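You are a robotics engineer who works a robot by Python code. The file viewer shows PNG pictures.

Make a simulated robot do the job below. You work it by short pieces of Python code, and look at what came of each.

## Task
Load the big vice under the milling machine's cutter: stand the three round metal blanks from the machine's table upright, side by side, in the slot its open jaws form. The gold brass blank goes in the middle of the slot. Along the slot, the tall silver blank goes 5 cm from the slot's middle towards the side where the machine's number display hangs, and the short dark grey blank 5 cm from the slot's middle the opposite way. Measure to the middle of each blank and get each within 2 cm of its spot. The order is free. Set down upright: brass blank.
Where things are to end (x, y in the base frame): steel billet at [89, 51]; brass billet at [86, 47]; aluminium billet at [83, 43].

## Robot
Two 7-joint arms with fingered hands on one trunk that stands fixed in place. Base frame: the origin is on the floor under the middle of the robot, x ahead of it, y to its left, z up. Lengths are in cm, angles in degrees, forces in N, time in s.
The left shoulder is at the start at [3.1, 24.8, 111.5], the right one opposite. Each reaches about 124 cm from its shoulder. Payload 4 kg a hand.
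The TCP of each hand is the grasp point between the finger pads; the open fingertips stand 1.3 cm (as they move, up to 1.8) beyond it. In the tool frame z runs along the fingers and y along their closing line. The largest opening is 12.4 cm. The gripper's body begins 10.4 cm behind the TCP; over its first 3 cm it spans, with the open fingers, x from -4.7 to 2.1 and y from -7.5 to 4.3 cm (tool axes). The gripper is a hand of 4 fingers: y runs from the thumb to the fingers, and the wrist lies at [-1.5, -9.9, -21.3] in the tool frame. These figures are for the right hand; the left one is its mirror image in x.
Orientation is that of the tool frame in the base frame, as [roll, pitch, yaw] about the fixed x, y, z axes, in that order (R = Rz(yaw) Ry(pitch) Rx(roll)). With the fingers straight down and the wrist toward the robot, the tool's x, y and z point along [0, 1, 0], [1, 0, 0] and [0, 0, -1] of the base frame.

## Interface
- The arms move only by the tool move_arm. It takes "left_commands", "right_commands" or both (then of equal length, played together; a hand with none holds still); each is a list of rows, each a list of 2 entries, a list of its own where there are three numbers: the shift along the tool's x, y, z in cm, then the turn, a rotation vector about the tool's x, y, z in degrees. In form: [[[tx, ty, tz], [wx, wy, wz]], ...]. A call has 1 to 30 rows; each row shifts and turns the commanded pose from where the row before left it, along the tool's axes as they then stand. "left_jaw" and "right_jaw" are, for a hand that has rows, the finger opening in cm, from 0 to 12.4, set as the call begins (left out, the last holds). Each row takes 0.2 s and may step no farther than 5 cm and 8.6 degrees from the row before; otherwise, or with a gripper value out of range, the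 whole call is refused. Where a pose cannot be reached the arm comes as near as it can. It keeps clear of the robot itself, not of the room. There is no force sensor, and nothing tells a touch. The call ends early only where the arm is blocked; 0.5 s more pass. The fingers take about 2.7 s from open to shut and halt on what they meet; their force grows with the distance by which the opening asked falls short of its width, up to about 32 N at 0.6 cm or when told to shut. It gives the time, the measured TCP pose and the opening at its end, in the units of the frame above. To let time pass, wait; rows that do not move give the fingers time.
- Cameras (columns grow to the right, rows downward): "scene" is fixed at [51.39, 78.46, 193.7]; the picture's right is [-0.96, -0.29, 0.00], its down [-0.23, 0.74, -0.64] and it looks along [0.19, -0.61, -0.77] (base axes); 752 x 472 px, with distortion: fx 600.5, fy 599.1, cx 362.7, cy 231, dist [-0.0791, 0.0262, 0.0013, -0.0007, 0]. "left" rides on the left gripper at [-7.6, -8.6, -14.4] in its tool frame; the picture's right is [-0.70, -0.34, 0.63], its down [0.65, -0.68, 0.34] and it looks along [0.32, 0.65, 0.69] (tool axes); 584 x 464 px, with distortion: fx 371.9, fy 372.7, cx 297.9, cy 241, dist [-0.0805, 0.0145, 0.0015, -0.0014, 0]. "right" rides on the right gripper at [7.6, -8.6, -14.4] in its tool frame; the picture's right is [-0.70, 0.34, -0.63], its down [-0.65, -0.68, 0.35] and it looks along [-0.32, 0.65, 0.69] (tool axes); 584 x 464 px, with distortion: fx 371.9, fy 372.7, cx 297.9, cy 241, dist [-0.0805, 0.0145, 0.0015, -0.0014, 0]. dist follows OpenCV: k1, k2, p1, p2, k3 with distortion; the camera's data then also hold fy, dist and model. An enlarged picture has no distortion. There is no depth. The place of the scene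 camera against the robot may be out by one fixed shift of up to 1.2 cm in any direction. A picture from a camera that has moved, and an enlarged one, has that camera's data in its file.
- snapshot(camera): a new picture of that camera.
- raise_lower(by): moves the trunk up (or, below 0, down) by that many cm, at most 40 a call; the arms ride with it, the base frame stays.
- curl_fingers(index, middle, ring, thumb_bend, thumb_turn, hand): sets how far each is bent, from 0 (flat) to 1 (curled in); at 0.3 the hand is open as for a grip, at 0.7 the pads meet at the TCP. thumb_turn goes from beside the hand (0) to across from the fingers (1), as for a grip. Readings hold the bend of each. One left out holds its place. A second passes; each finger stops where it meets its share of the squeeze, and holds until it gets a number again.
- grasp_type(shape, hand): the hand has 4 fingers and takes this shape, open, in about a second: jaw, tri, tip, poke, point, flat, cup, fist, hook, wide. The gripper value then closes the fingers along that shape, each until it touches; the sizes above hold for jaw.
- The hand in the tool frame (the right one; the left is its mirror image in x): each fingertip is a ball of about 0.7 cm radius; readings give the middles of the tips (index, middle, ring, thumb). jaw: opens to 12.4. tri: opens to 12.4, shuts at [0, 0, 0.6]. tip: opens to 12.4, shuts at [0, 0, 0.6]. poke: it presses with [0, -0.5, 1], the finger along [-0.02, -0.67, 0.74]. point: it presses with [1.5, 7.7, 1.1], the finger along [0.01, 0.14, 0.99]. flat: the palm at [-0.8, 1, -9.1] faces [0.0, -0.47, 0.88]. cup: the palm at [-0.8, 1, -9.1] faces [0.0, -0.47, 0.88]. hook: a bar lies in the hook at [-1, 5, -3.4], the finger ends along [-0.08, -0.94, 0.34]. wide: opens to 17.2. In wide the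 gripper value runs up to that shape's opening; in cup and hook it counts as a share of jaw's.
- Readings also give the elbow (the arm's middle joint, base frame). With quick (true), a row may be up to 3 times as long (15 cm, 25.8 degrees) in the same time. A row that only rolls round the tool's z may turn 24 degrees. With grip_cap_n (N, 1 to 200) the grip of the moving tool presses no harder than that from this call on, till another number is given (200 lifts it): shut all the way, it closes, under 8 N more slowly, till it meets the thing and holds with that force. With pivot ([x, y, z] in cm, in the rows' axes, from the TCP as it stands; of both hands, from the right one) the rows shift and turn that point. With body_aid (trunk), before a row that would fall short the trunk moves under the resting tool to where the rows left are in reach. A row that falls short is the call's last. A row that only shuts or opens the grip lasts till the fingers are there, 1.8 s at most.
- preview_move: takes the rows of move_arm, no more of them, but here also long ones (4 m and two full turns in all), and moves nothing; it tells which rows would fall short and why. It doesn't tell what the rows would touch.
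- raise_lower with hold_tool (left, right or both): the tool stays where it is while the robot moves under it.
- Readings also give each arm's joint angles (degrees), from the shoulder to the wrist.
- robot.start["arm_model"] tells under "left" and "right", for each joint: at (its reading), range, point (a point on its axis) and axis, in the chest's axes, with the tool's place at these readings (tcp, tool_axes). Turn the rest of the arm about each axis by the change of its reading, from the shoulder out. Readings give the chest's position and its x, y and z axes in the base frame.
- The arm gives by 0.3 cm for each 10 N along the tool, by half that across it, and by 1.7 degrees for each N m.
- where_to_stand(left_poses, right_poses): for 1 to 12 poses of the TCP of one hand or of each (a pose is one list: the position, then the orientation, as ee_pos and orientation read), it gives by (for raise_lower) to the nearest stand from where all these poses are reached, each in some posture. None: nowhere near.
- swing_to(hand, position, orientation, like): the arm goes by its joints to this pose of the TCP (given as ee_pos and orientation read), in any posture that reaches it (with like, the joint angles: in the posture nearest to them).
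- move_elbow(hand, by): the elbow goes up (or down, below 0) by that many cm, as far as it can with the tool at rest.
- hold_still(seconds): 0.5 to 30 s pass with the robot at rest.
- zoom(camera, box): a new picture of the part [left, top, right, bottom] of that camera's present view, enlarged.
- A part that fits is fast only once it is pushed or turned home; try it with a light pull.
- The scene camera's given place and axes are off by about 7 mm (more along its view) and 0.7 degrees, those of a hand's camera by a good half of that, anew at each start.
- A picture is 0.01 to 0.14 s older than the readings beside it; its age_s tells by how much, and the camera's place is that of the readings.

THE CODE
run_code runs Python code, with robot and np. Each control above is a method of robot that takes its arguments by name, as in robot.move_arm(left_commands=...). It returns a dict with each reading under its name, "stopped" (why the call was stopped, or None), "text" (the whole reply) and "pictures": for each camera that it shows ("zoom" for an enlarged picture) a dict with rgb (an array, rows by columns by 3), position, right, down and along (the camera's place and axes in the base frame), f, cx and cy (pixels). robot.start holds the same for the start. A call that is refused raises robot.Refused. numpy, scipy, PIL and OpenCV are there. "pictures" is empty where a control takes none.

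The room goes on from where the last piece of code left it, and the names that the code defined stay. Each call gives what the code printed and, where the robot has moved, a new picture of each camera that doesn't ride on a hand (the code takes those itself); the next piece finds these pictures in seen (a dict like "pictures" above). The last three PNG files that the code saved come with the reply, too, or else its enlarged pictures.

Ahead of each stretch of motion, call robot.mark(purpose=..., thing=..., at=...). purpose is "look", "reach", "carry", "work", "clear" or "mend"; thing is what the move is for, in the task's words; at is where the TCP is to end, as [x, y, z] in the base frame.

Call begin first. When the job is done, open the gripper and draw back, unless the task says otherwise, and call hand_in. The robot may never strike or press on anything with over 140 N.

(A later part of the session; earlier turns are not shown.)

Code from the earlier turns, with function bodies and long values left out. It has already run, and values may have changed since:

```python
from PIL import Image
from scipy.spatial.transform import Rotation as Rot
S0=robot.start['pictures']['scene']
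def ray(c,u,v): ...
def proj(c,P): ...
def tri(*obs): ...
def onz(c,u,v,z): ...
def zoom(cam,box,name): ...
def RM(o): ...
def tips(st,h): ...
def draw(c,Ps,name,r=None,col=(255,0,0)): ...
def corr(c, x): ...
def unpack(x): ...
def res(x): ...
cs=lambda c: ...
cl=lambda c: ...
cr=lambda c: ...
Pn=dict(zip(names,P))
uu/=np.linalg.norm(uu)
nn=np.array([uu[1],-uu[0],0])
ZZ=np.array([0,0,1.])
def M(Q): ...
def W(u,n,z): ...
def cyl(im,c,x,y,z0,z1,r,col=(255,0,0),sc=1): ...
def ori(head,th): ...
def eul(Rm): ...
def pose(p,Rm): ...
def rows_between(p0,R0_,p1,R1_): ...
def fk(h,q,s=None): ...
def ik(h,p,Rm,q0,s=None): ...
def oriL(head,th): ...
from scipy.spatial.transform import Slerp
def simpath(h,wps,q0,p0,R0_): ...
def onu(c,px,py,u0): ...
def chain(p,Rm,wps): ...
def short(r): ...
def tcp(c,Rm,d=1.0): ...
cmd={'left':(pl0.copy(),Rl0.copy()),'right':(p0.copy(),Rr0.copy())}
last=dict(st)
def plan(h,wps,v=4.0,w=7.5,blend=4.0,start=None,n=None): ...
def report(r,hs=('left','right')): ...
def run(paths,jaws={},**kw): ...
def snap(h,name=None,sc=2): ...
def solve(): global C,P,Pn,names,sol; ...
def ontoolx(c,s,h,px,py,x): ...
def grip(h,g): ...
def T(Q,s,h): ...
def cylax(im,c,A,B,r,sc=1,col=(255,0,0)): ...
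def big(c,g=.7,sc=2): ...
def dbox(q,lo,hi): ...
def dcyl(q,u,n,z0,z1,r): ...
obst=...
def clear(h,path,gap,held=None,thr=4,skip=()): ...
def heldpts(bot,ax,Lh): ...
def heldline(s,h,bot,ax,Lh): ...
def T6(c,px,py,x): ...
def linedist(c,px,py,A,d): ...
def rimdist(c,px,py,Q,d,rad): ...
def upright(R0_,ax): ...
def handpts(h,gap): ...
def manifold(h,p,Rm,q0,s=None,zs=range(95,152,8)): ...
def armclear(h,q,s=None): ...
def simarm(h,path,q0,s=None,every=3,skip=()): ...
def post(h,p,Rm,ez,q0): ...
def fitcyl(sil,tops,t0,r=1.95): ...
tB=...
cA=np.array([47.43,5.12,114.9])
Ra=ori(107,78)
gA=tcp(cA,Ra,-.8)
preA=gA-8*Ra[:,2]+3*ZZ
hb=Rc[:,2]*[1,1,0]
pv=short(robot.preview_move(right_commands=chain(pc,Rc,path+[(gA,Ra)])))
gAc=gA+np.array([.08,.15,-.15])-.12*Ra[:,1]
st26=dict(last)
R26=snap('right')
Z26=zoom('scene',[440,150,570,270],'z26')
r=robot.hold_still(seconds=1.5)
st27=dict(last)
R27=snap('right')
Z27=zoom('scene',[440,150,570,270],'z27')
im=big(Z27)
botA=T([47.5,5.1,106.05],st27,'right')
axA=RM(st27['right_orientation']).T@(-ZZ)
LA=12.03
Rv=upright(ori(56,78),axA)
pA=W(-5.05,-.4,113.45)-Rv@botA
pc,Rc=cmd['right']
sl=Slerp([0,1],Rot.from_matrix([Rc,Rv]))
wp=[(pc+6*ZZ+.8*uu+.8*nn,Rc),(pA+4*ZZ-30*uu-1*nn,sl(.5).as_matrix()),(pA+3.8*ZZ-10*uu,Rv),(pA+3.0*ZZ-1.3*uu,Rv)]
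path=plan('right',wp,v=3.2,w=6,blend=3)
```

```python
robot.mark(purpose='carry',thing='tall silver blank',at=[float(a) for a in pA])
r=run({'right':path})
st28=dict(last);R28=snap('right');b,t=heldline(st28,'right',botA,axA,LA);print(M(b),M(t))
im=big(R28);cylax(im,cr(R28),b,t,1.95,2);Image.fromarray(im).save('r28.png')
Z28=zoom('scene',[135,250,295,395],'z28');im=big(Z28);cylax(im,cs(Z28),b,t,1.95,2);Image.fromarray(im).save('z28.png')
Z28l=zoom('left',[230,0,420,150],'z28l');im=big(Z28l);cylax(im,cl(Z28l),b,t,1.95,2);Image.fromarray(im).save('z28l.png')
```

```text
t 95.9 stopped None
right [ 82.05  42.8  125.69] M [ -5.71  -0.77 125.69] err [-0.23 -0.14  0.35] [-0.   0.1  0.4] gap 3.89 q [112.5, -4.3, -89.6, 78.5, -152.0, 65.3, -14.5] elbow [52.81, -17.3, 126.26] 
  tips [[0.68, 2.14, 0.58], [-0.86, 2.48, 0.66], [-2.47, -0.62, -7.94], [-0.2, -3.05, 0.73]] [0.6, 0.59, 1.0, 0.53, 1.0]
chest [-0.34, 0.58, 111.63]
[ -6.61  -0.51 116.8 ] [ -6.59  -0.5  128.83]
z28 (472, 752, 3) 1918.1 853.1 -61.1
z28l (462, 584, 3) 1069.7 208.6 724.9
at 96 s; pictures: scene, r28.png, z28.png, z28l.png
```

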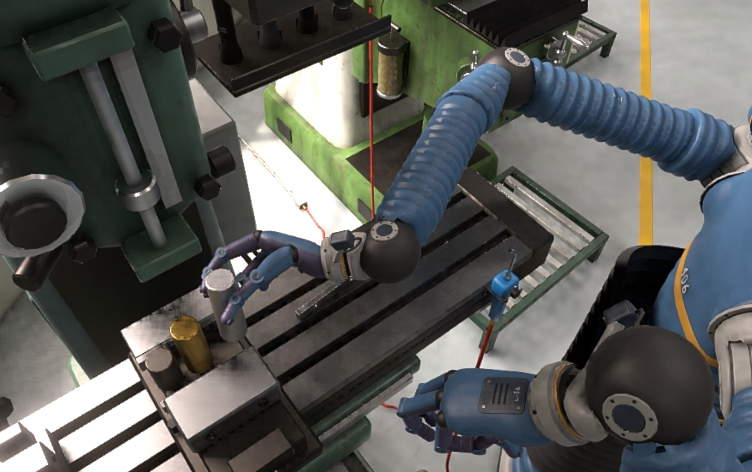

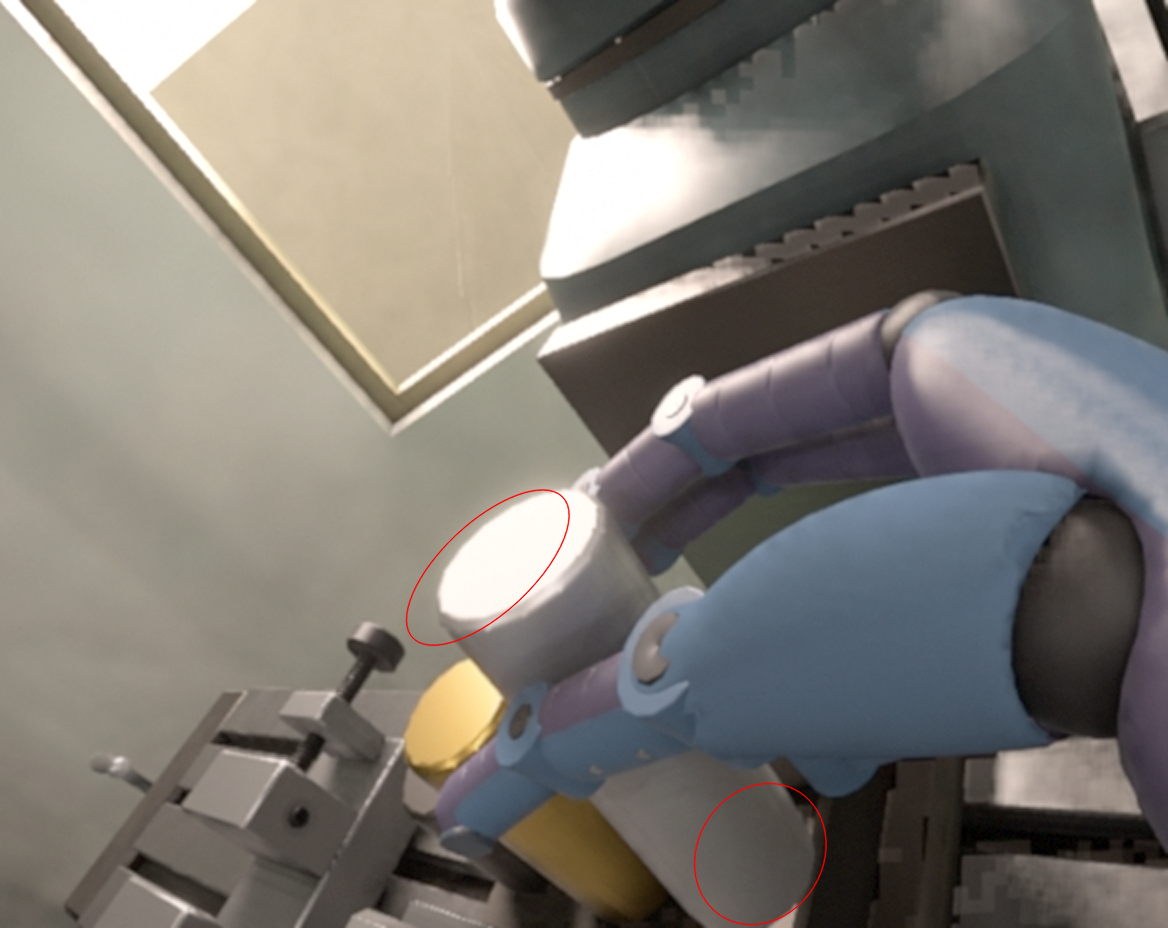

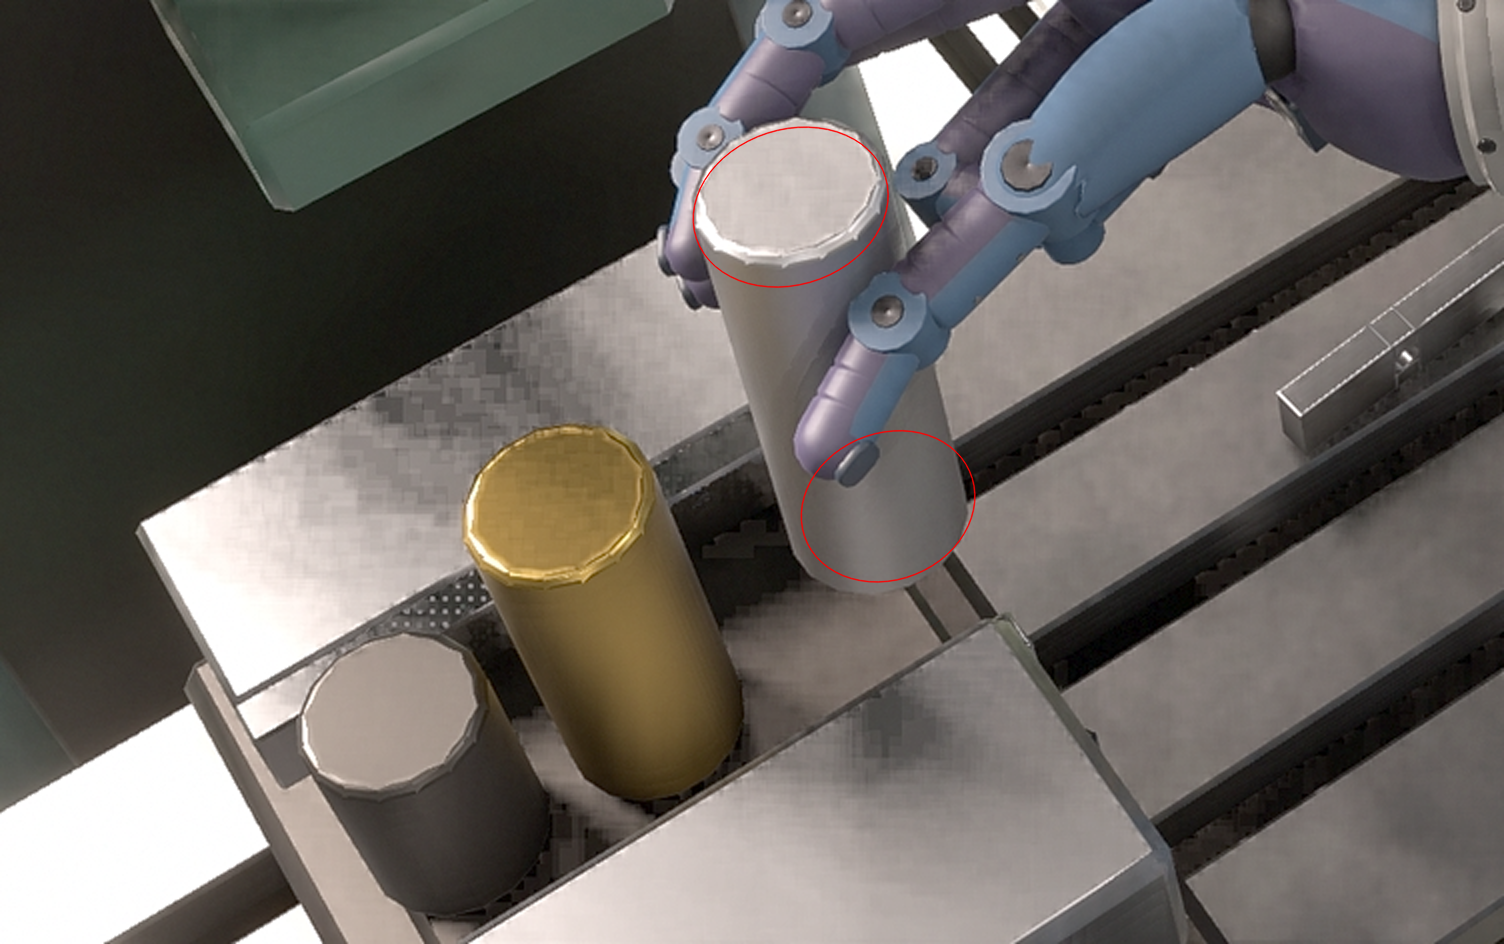

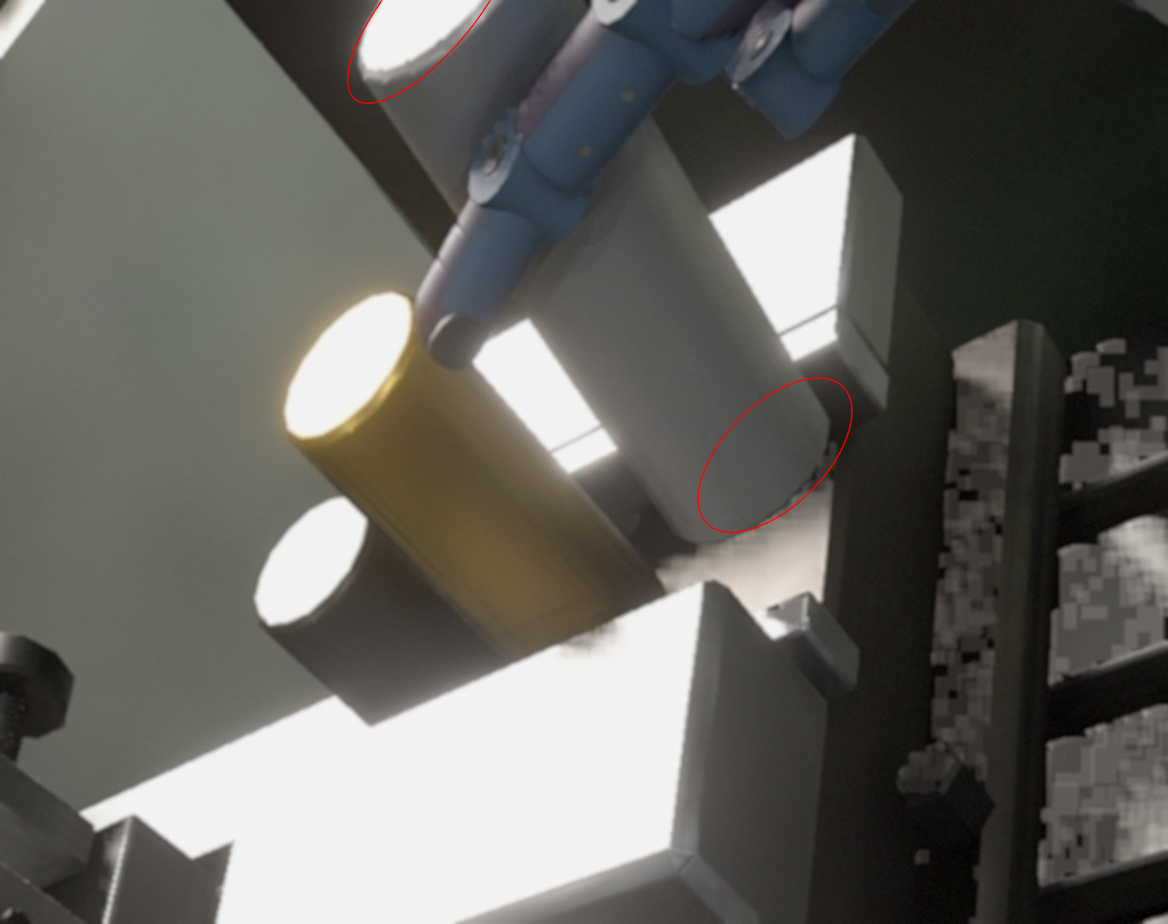

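```python
tB,dB=fitcyl([(cs(Z28),a,b) for a,b in ((480,572),(578,765),(660,490),(738,682))]+[(cl(Z28l),a,b) for a,b in ((300,452),(505,662),(478,372),(567,472),(655,575))],[(cs(Z28),558,500),(cl(Z28l),348,365)],tB)
sil=[(cs(Z28),a,b) for a,b in ((705,265),(788,535),(890,185),(963,480))]+[(cl(Z28l),a,b) for a,b in ((378,102),(445,195),(530,320),(617,447),(660,135),(710,217),(795,360))]
tA,dA=fitcyl(sil,[(cs(Z28),792,188)],t)
tA2,dA2=fitcyl(sil+[(cr(R28),a,b) for a,b in ((452,635),(500,693),(592,798),(700,920),(610,525),(655,592))],[(cs(Z28),792,188),(cr(R28),516,556)],t)
print(M(tA+12.03*dA),M(tA2+12.03*dA2),M(tB+9.8*dB))
for z in (113.5,113.85): print('bed edge',M(onz(cs(Z28),908/2,592/2,z)),M(onz(cs(Z28),940/2,636/2,z)),M(onz(cl(Z28l),828/2,530/2,z)))
```

```text
top [ 85.47  47.21 123.79] [ -0.14  -0.55 123.79] lean u,n deg [ 0.01 -0.7 ] [ 0.   -0.03 -0.   -0.03  0.03  0.03 -0.02  0.03  0.02 -0.04 -0.02 -0.01 -0.    0.02 -0.  ]
top [ 81.95  41.57 128.84] [ -6.78  -0.14 128.84] lean u,n deg [ 2.77 -4.09] [ 0.06  0.04  0.    0.04  0.01 -0.02  0.    0.02 -0.01  0.01  0.01 -0.02  0.03 -0.03]
top [ 82.06  41.5  128.5 ] [ -6.77  -0.01 128.5 ] lean u,n deg [ 2.87 -4.12] [ 0.03 -0.01  0.05  0.1   0.09  0.05  0.07  0.08 -0.06 -0.04 -0.04 -0.05 -0.03 -0.06 -0.09 -0.03  0.01 -0.13 -0.01 -0.06 -0.03  0.08 -0.01]
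[ -6.19  -1.   116.86] [ -6.16  -0.88 116.51] [ -0.13  -0.67 113.99]
bed edge [ -6.37  -0.86 113.5 ] [ -6.38  -2.3  113.5 ] [ -6.05   0.39 113.5 ]
bed edge [ -6.31  -1.06 113.85] [ -6.33  -2.5  113.85] [ -6.28  -0.02 113.85]
at 96 s; pictures: none, as the robot has not moved
```

```python
d=-ZZ+np.tan(np.radians(2.8))*uu+np.tan(np.radians(-3.7))*nn;d/=np.linalg.norm(d)
R28m=RM(st28['right_orientation']);axA=R28m.T@d;botA=T(W(-6.78,-.12,128.7)+12.03*d,st28,'right')
pc,Rc=cmd['right'];err=np.array(st28['right_ee_pos'])-pc
Rv2=upright(R28m,axA)@R28m.T@Rc;pA2=W(-4.92,-.45,113.45)-Rv2@botA-err*[1,1,.8]
print(M(pA2),M(pc))
path=plan('right',[(pA2+1.9*ZZ-.15*uu,Rv2),(pA2-.1*ZZ,Rv2)],v=.75,w=1.8,blend=.6);clear('right',path,4,heldpts(botA,axA,LA),thr=3,skip=('alu',))
robot.mark(purpose='carry',thing='tall silver blank',at=[float(a) for a in pA2])
r=run({'right':path})
st29=dict(last);b,t=heldline(st29,'right',botA,axA,LA);print(M(b),M(t))
Z29=zoom('scene',[135,250,295,395],'z29');im=big(Z29);cylax(im,cs(Z29),b,t,1.95,2);Image.fromarray(im).save('z29.png')
Z29l=zoom('left',[230,0,420,150],'z29l');im=big(Z29l);cylax(im,cl(Z29l),b,t,1.95,2);Image.fromarray(im).save('z29l.png')
```

```text
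[ -3.77  -0.8  122.11] [ -5.47  -0.66 125.34]
9 rows {'bed': (0.0, 'held', 6), 'fixed': (1.3, 'held', 4), 'mplate': (1.4, 'held', 0), 'mjaw': (2.6, 'held', 0), 'brass': (0.5, 'held', 7)}
t 97.9 stopped None
right [ 82.97  44.43 122.49] M [ -3.85  -0.97 122.49] err [-0.19  0.04  0.48] [-0.1 -0.   0. ] gap 3.86 q [111.9, -6.4, -92.2, 76.1, -153.2, 64.9, -16.4] elbow [52.42, -15.27, 125.39] 
  tips [[0.83, 2.15, 0.59], [-0.7, 2.37, 0.69], [-2.47, -0.62, -7.94], [0.01, -2.97, 0.95]] [0.6, 0.59, 1.0, 0.53, 1.0]
chest [-0.35, 0.59, 111.63]
[ -4.76  -0.5  113.55] [ -4.78  -0.53 125.58]
z29 (472, 752, 3) 1918.1 853.1 -61.1
z29l (462, 584, 3) 1069.7 208.6 724.9
at 98 s; pictures: scene, z29.png, z29l.png
```

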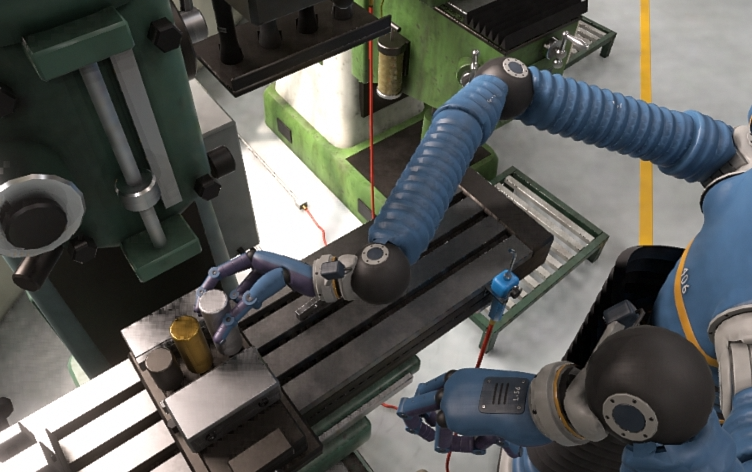

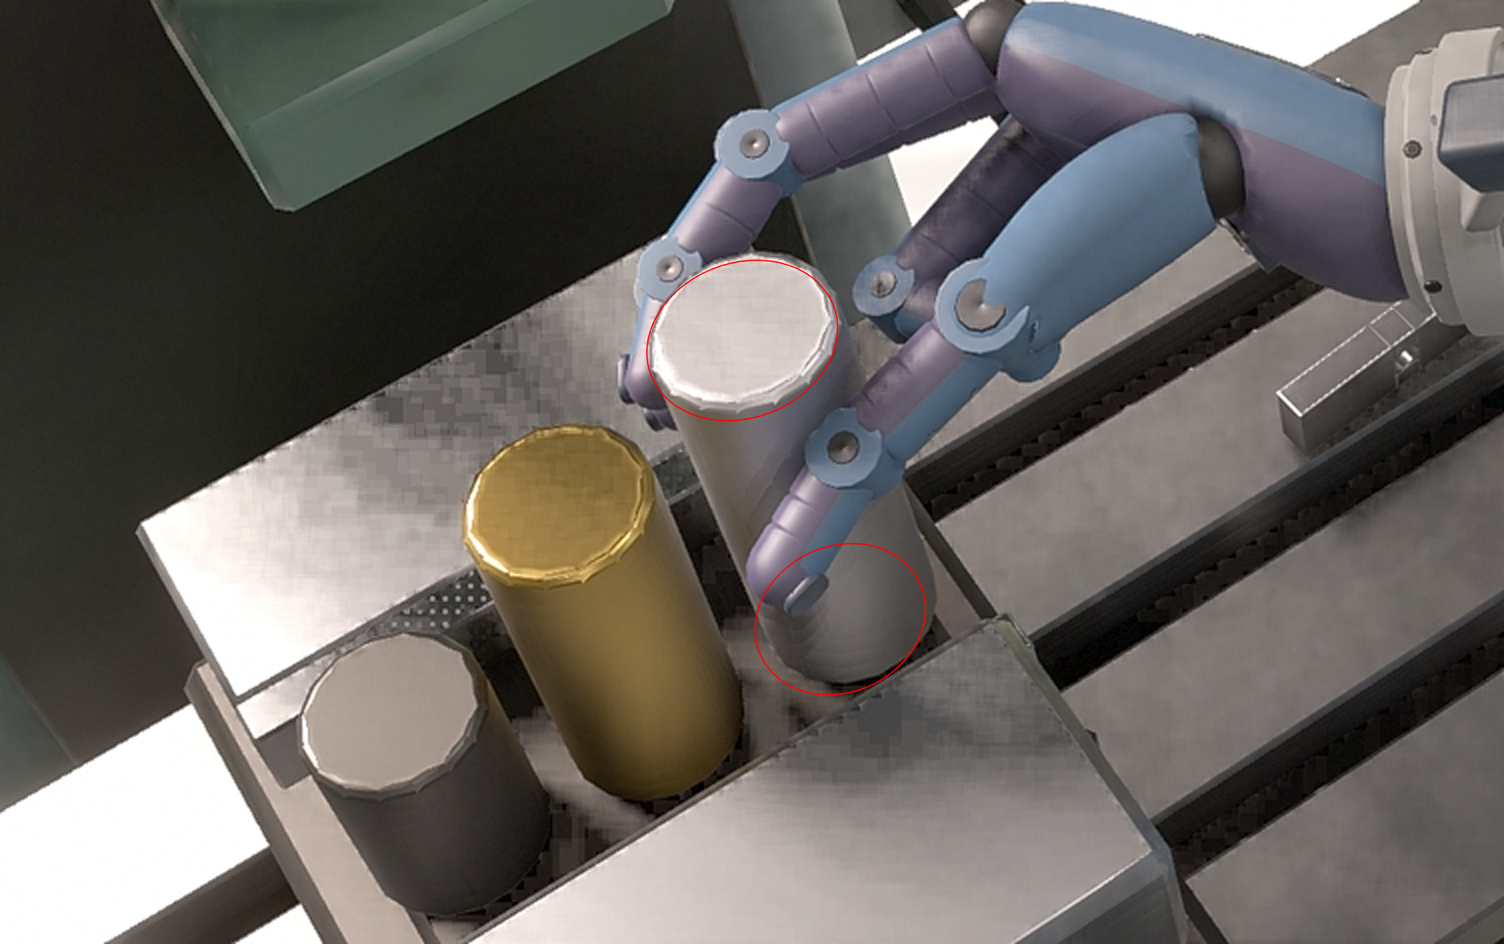

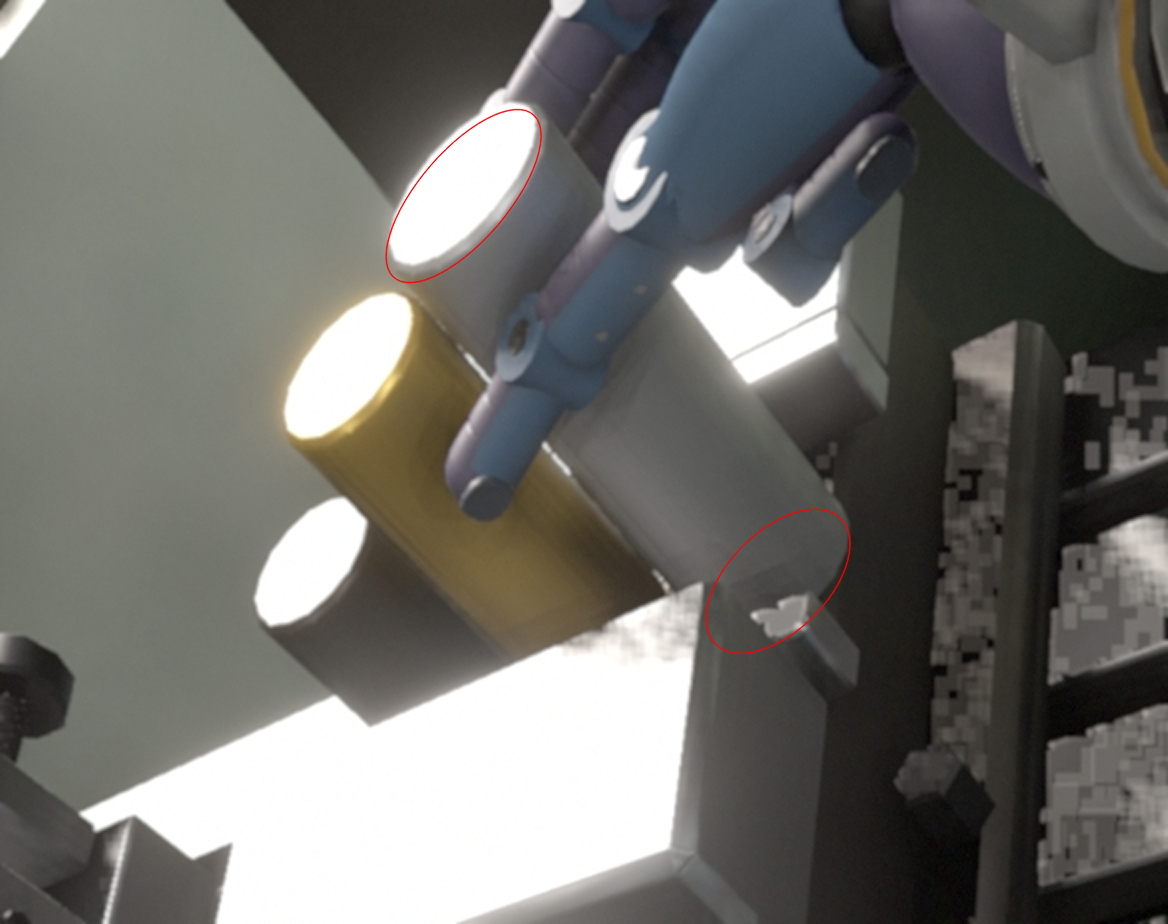

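```python
tA,dA=fitcyl([(cs(Z29),a,b) for a,b in ((668,405),(745,585),(843,320),(930,575))]+[(cl(Z29l),a,b) for a,b in ((415,290),(492,377),(570,473),(670,590),(560,135),(675,283),(750,382))],[(cs(Z29),744,331),(cl(Z29l),464,188)],t)
print('over brass',tA[2]-tB[2],'expected',Pn['alu'][2]-Pn['brass'][2],'rise',st29['right_ee_pos'][2]-st27['right_ee_pos'][2],'bottom',M(tA+12.03*dA))
Z29r=zoom('right',[290,360,450,464],'z29r');Image.fromarray(big(Z29r)).save('z29r.png')
```

```text
top [ 82.81  43.25 125.63] [ -4.9   -0.42 125.63] lean u,n deg [-0.51 -1.45] [ 0.01 -0.01  0.   -0.02  0.01 -0.02  0.05  0.06 -0.    0.06  0.08  0.    0.    0.    0.01 -0.    0.03]
over brass 1.8336501390995465 expected 2.2298483043088737 rise 7.549999999999997 bottom [ -5.01  -0.72 113.6 ]
z29r (462, 584, 3) 1302.3 27.7 -383.8
at 98 s; pictures: z29r.png
```

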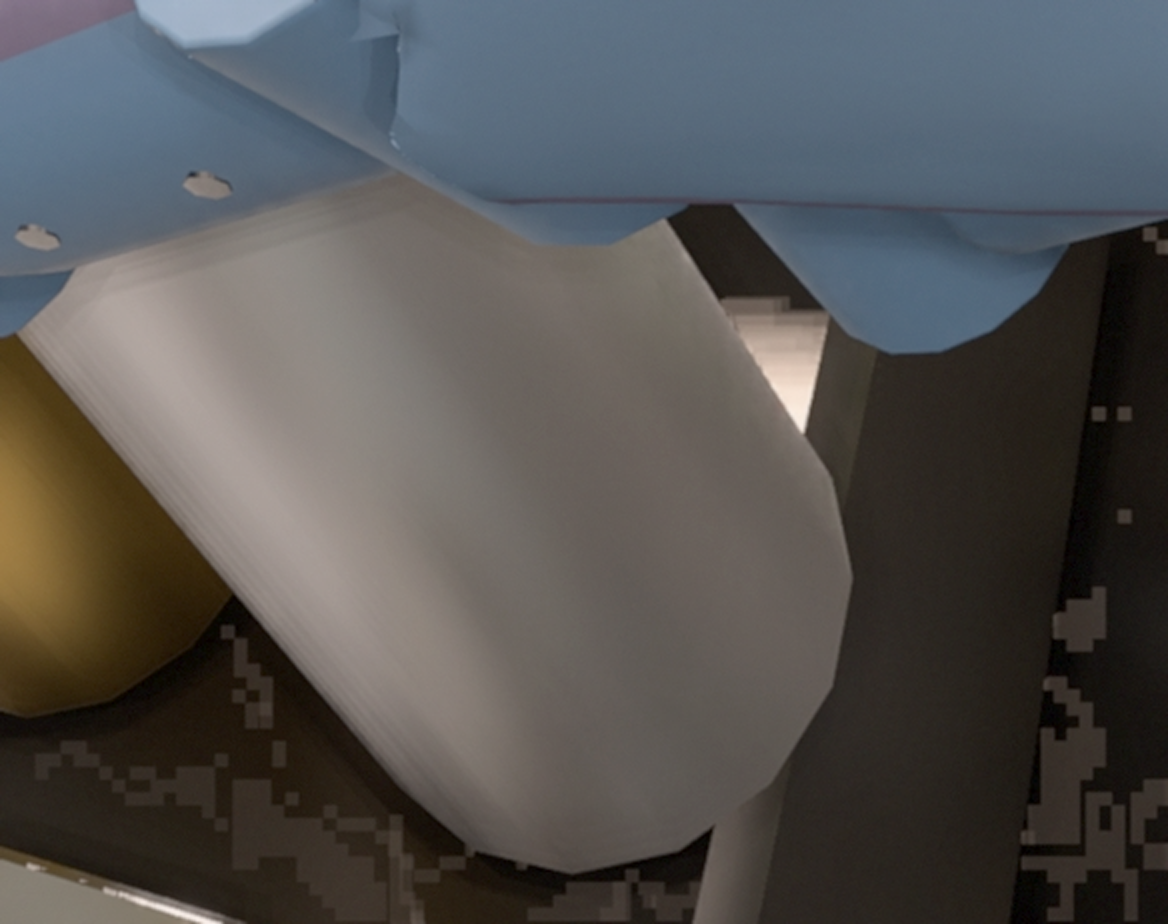

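```python
pc,Rc=cmd['right']
robot.mark(purpose='clear',thing='tall silver blank',at=[float(a) for a in pc-8*Rc[:,2]+3*ZZ])
q1=pc-.2*Rc[:,1]+.05*ZZ;q2=pc-.45*Rc[:,1]+.15*ZZ
r=run({'right':[(pc,Rc),(q1,Rc),(q2,Rc),(q2,Rc),(q2,Rc),(q2,Rc)]},{'right':10.0})
Z30=zoom('scene',[135,250,295,395],'z30');im=big(Z30);cylax(im,cs(Z30),tA+12.03*dA,tA,1.95,2);Image.fromarray(im).save('z30.png')
```

```text
t 100.6 stopped None
right [ 82.78  44.55 122.35] M [ -3.87  -1.2  122.35] err [-0.   -0.09  0.22] [-0.1  0.  -0.1] gap 10.1 q [111.9, -6.7, -92.1, 76.2, -153.1, 65.2, -16.4] elbow [52.39, -15.27, 125.73] 
  tips [[0.85, 5.77, 0.5], [-0.88, 5.69, 0.44], [-2.4, -1.08, -6.77], [0.04, -5.73, 0.4]] [0.38, 0.38, 0.95, 0.37, 0.98]
chest [-0.38, 0.57, 111.63]
z30 (472, 752, 3) 1918.1 853.1 -61.1
at 101 s; pictures: scene, z30.png
```

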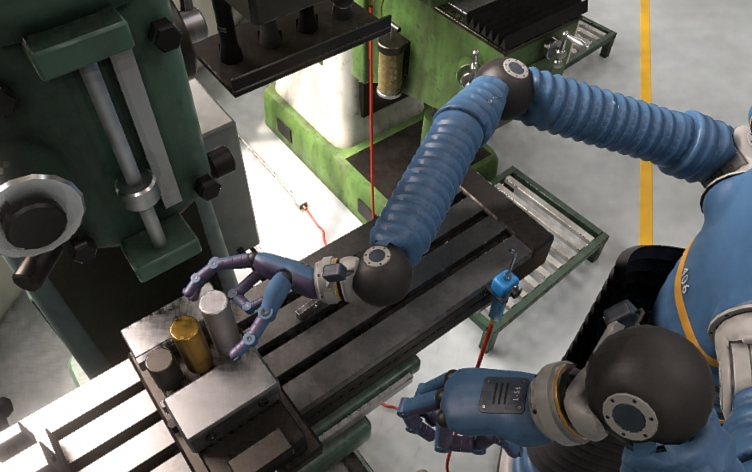

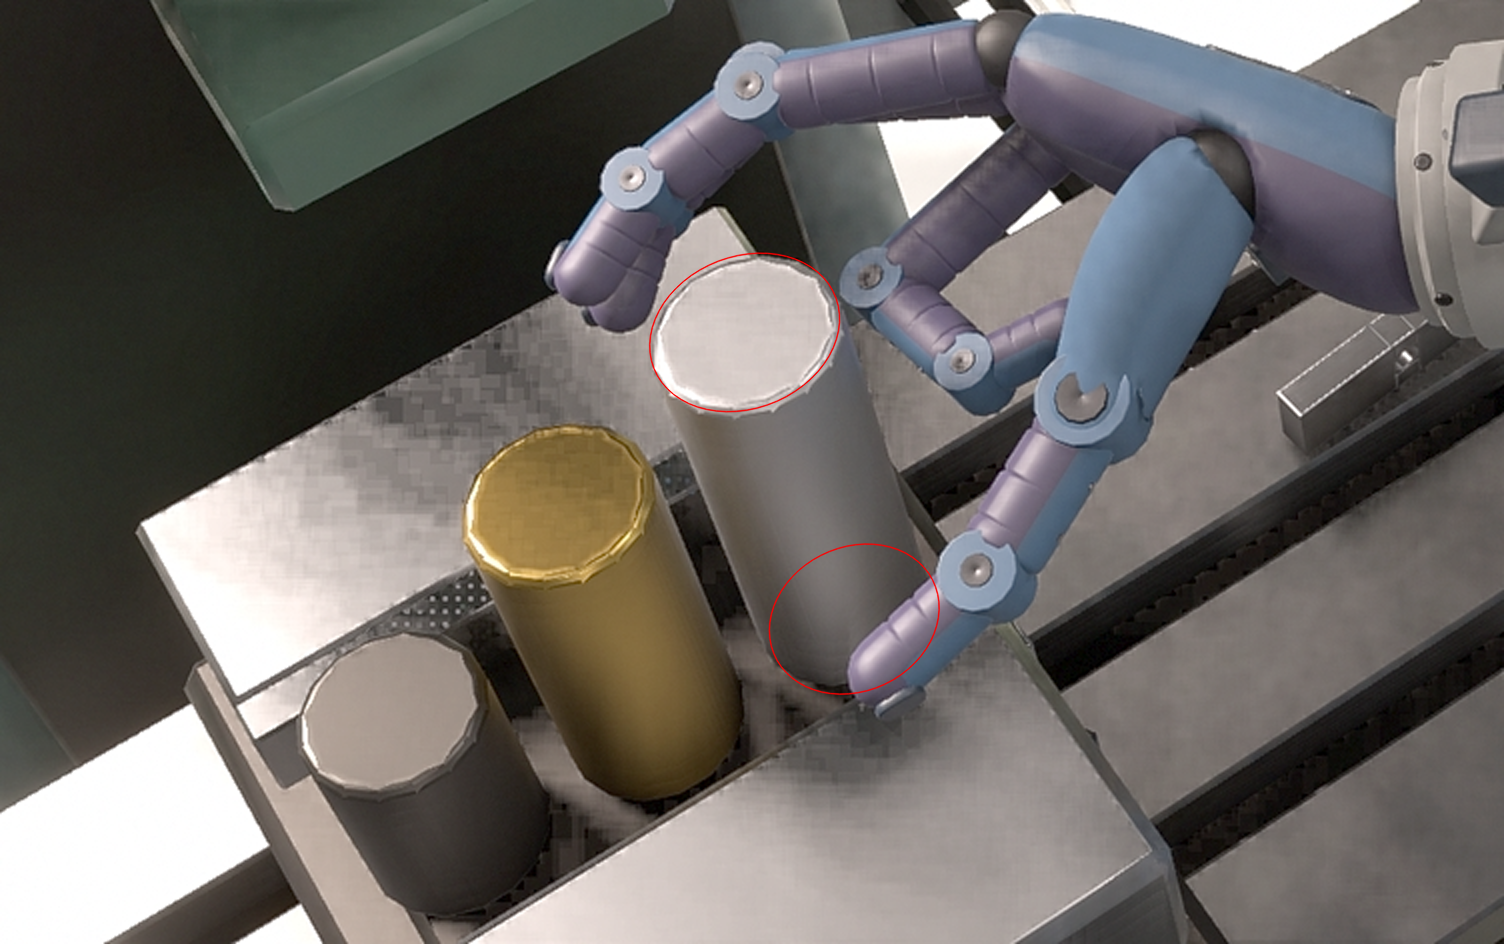

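```python
pc,Rc=cmd['right'];hb=Rc[:,2]*[1,1,0];hb/=np.linalg.norm(hb)
pe=pc-22*hb+6*ZZ
obst['alu']=lambda q:dcyl(q,-4.9,-.5,113,125.7,1.95)
path=plan('right',[(pc-6*hb+1.5*ZZ,Rc),(pe,Rc)],v=2.8,w=6,blend=2);clear('right',path,10,thr=6)
robot.mark(purpose='clear',thing='tall silver blank',at=[float(a) for a in pe])
r=run({'right':path})
Z31=zoom('scene',[135,270,295,400],'z31');Image.fromarray(big(Z31,1)).save('z31.png')
Z31l=zoom('left',[230,0,420,150],'z31l');Image.fromarray(big(Z31l,1)).save('z31l.png')
for nm,(a,b),(c,d_),goal in (('steel',(391,711),(311,562),(89,51)),('brass',(558,500),(348,365),(86,47)),('alu',(744,334),(464,190),(83,43))):
    q,_=tri((cs(Z30),a/2,b/2),(cl(Z31l),c/2,d_/2));print(nm,q,M(q),'off goal %.2f'%np.linalg.norm(q[:2]-goal))
S_end=robot.snapshot(camera='scene')['pictures']['scene']
Image.fromarray(np.hstack([S0['rgb'][150:400,250:600],S_end['rgb'][150:400,250:600]])).resize((1400,500)).save('cmp.png')
```

```text
12 rows {'fixed': (4.1, 'rP', 0), 'mplate': (5.0, 'rD', 0), 'mjaw': (2.3, 't', 0), 'brass': (3.3, 'i', 0), 'alu': (2.0, 'rP', 0)}
t 103.4 stopped None
right [ 70.11  26.36 128.26] M [-26.03  -0.94 128.26] err [-0.08 -0.24  0.13] [-0.1  0.  -0.1] gap 10.1 q [117.7, 14.2, -87.5, 109.1, -147.7, 78.0, -14.5] elbow [50.86, -34.1, 130.74] 
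  tips [[0.85, 5.77, 0.5], [-0.88, 5.69, 0.44], [-2.4, -1.08, -6.77], [0.04, -5.73, 0.4]] [0.38, 0.38, 0.95, 0.37, 0.98]
chest [-0.43, 0.45, 111.58]
z31 (472, 752, 3) 2132.7 906.7 -139.1
z31l (462, 584, 3) 1069.7 208.6 724.9
steel [ 88.38  50.96 119.79] [  4.61  -0.36 119.79] off goal 0.62
brass [ 85.49  47.17 123.76] [ -0.16  -0.51 123.76] off goal 0.54
alu [ 82.78  43.3  125.6 ] [ -4.88  -0.47 125.6 ] off goal 0.37
at 103 s; pictures: scene, z31.png, z31l.png, cmp.png
```

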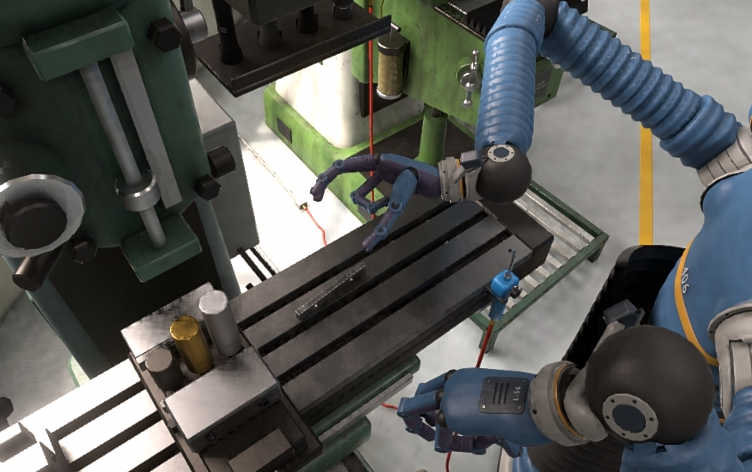

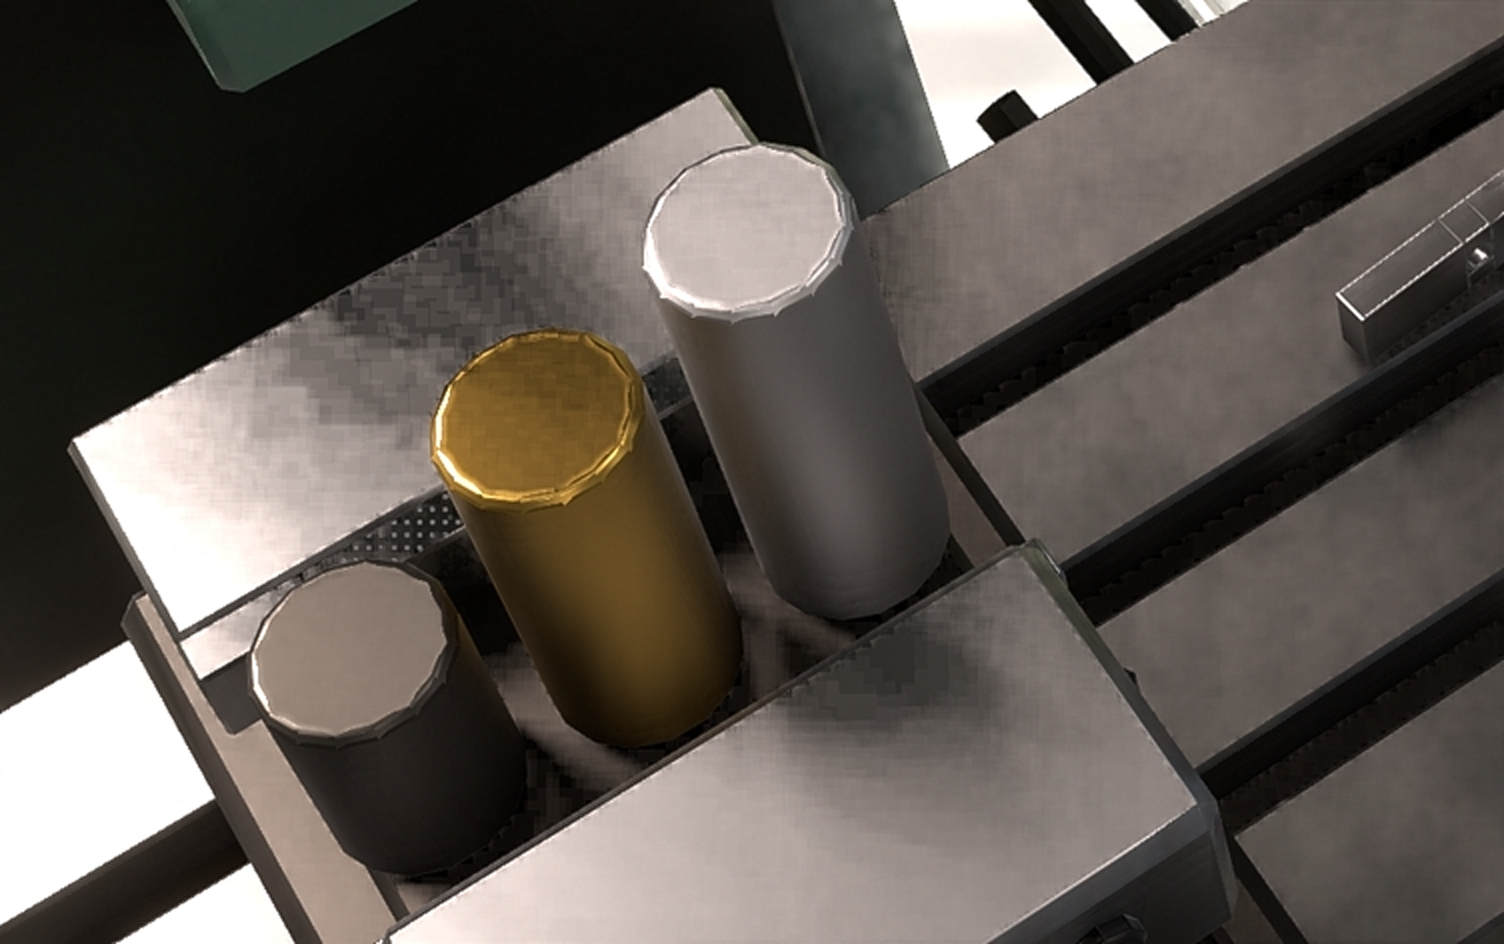

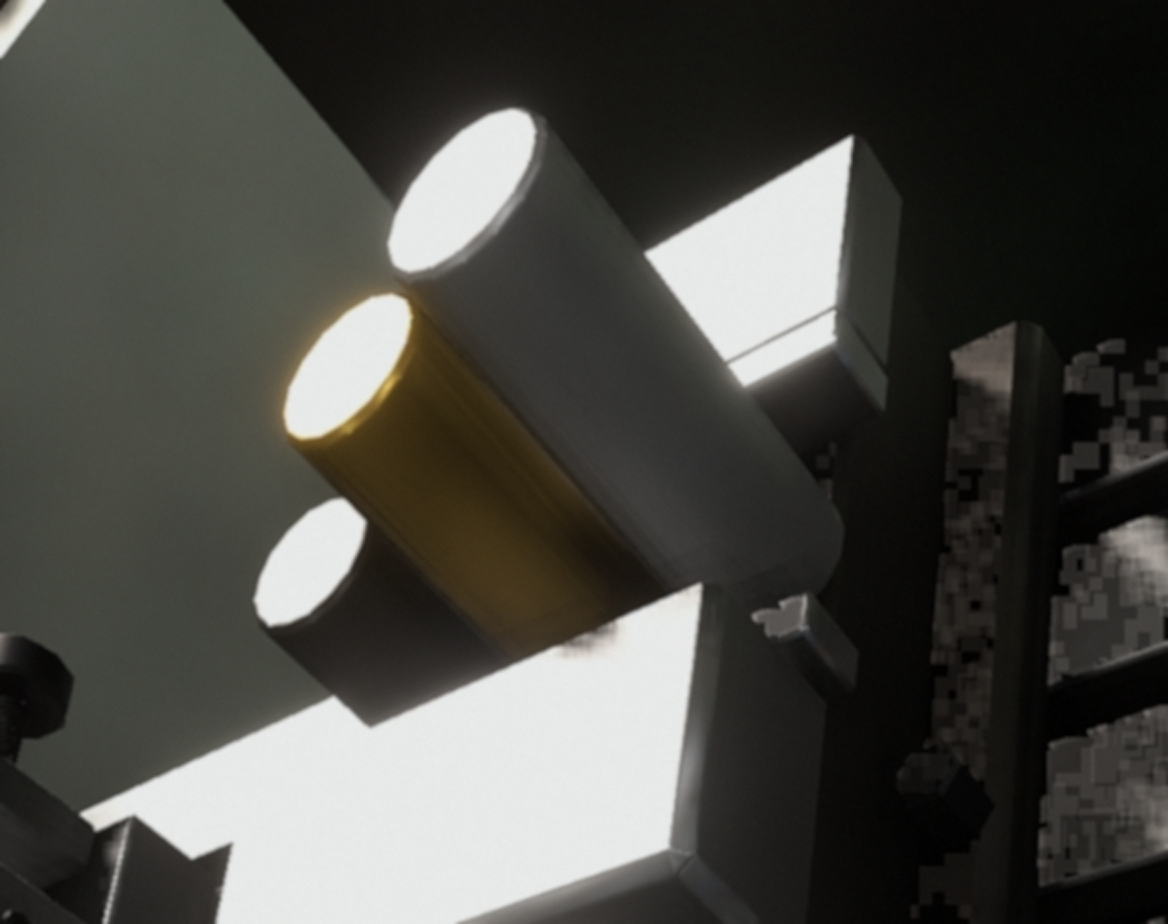

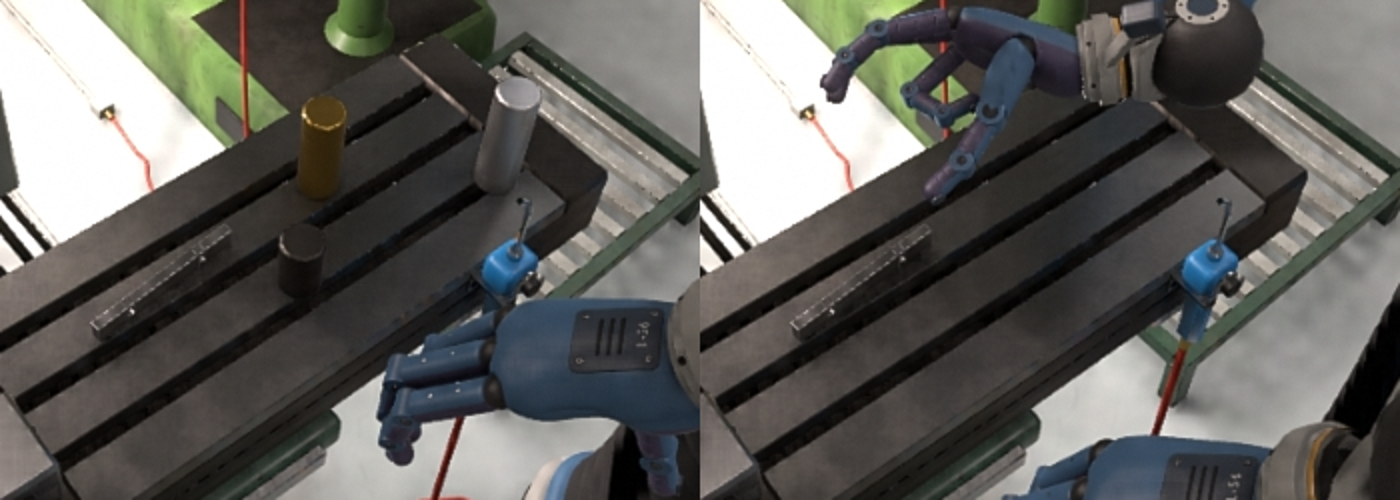

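Request:
hand_in()

```text
Handed in.
```

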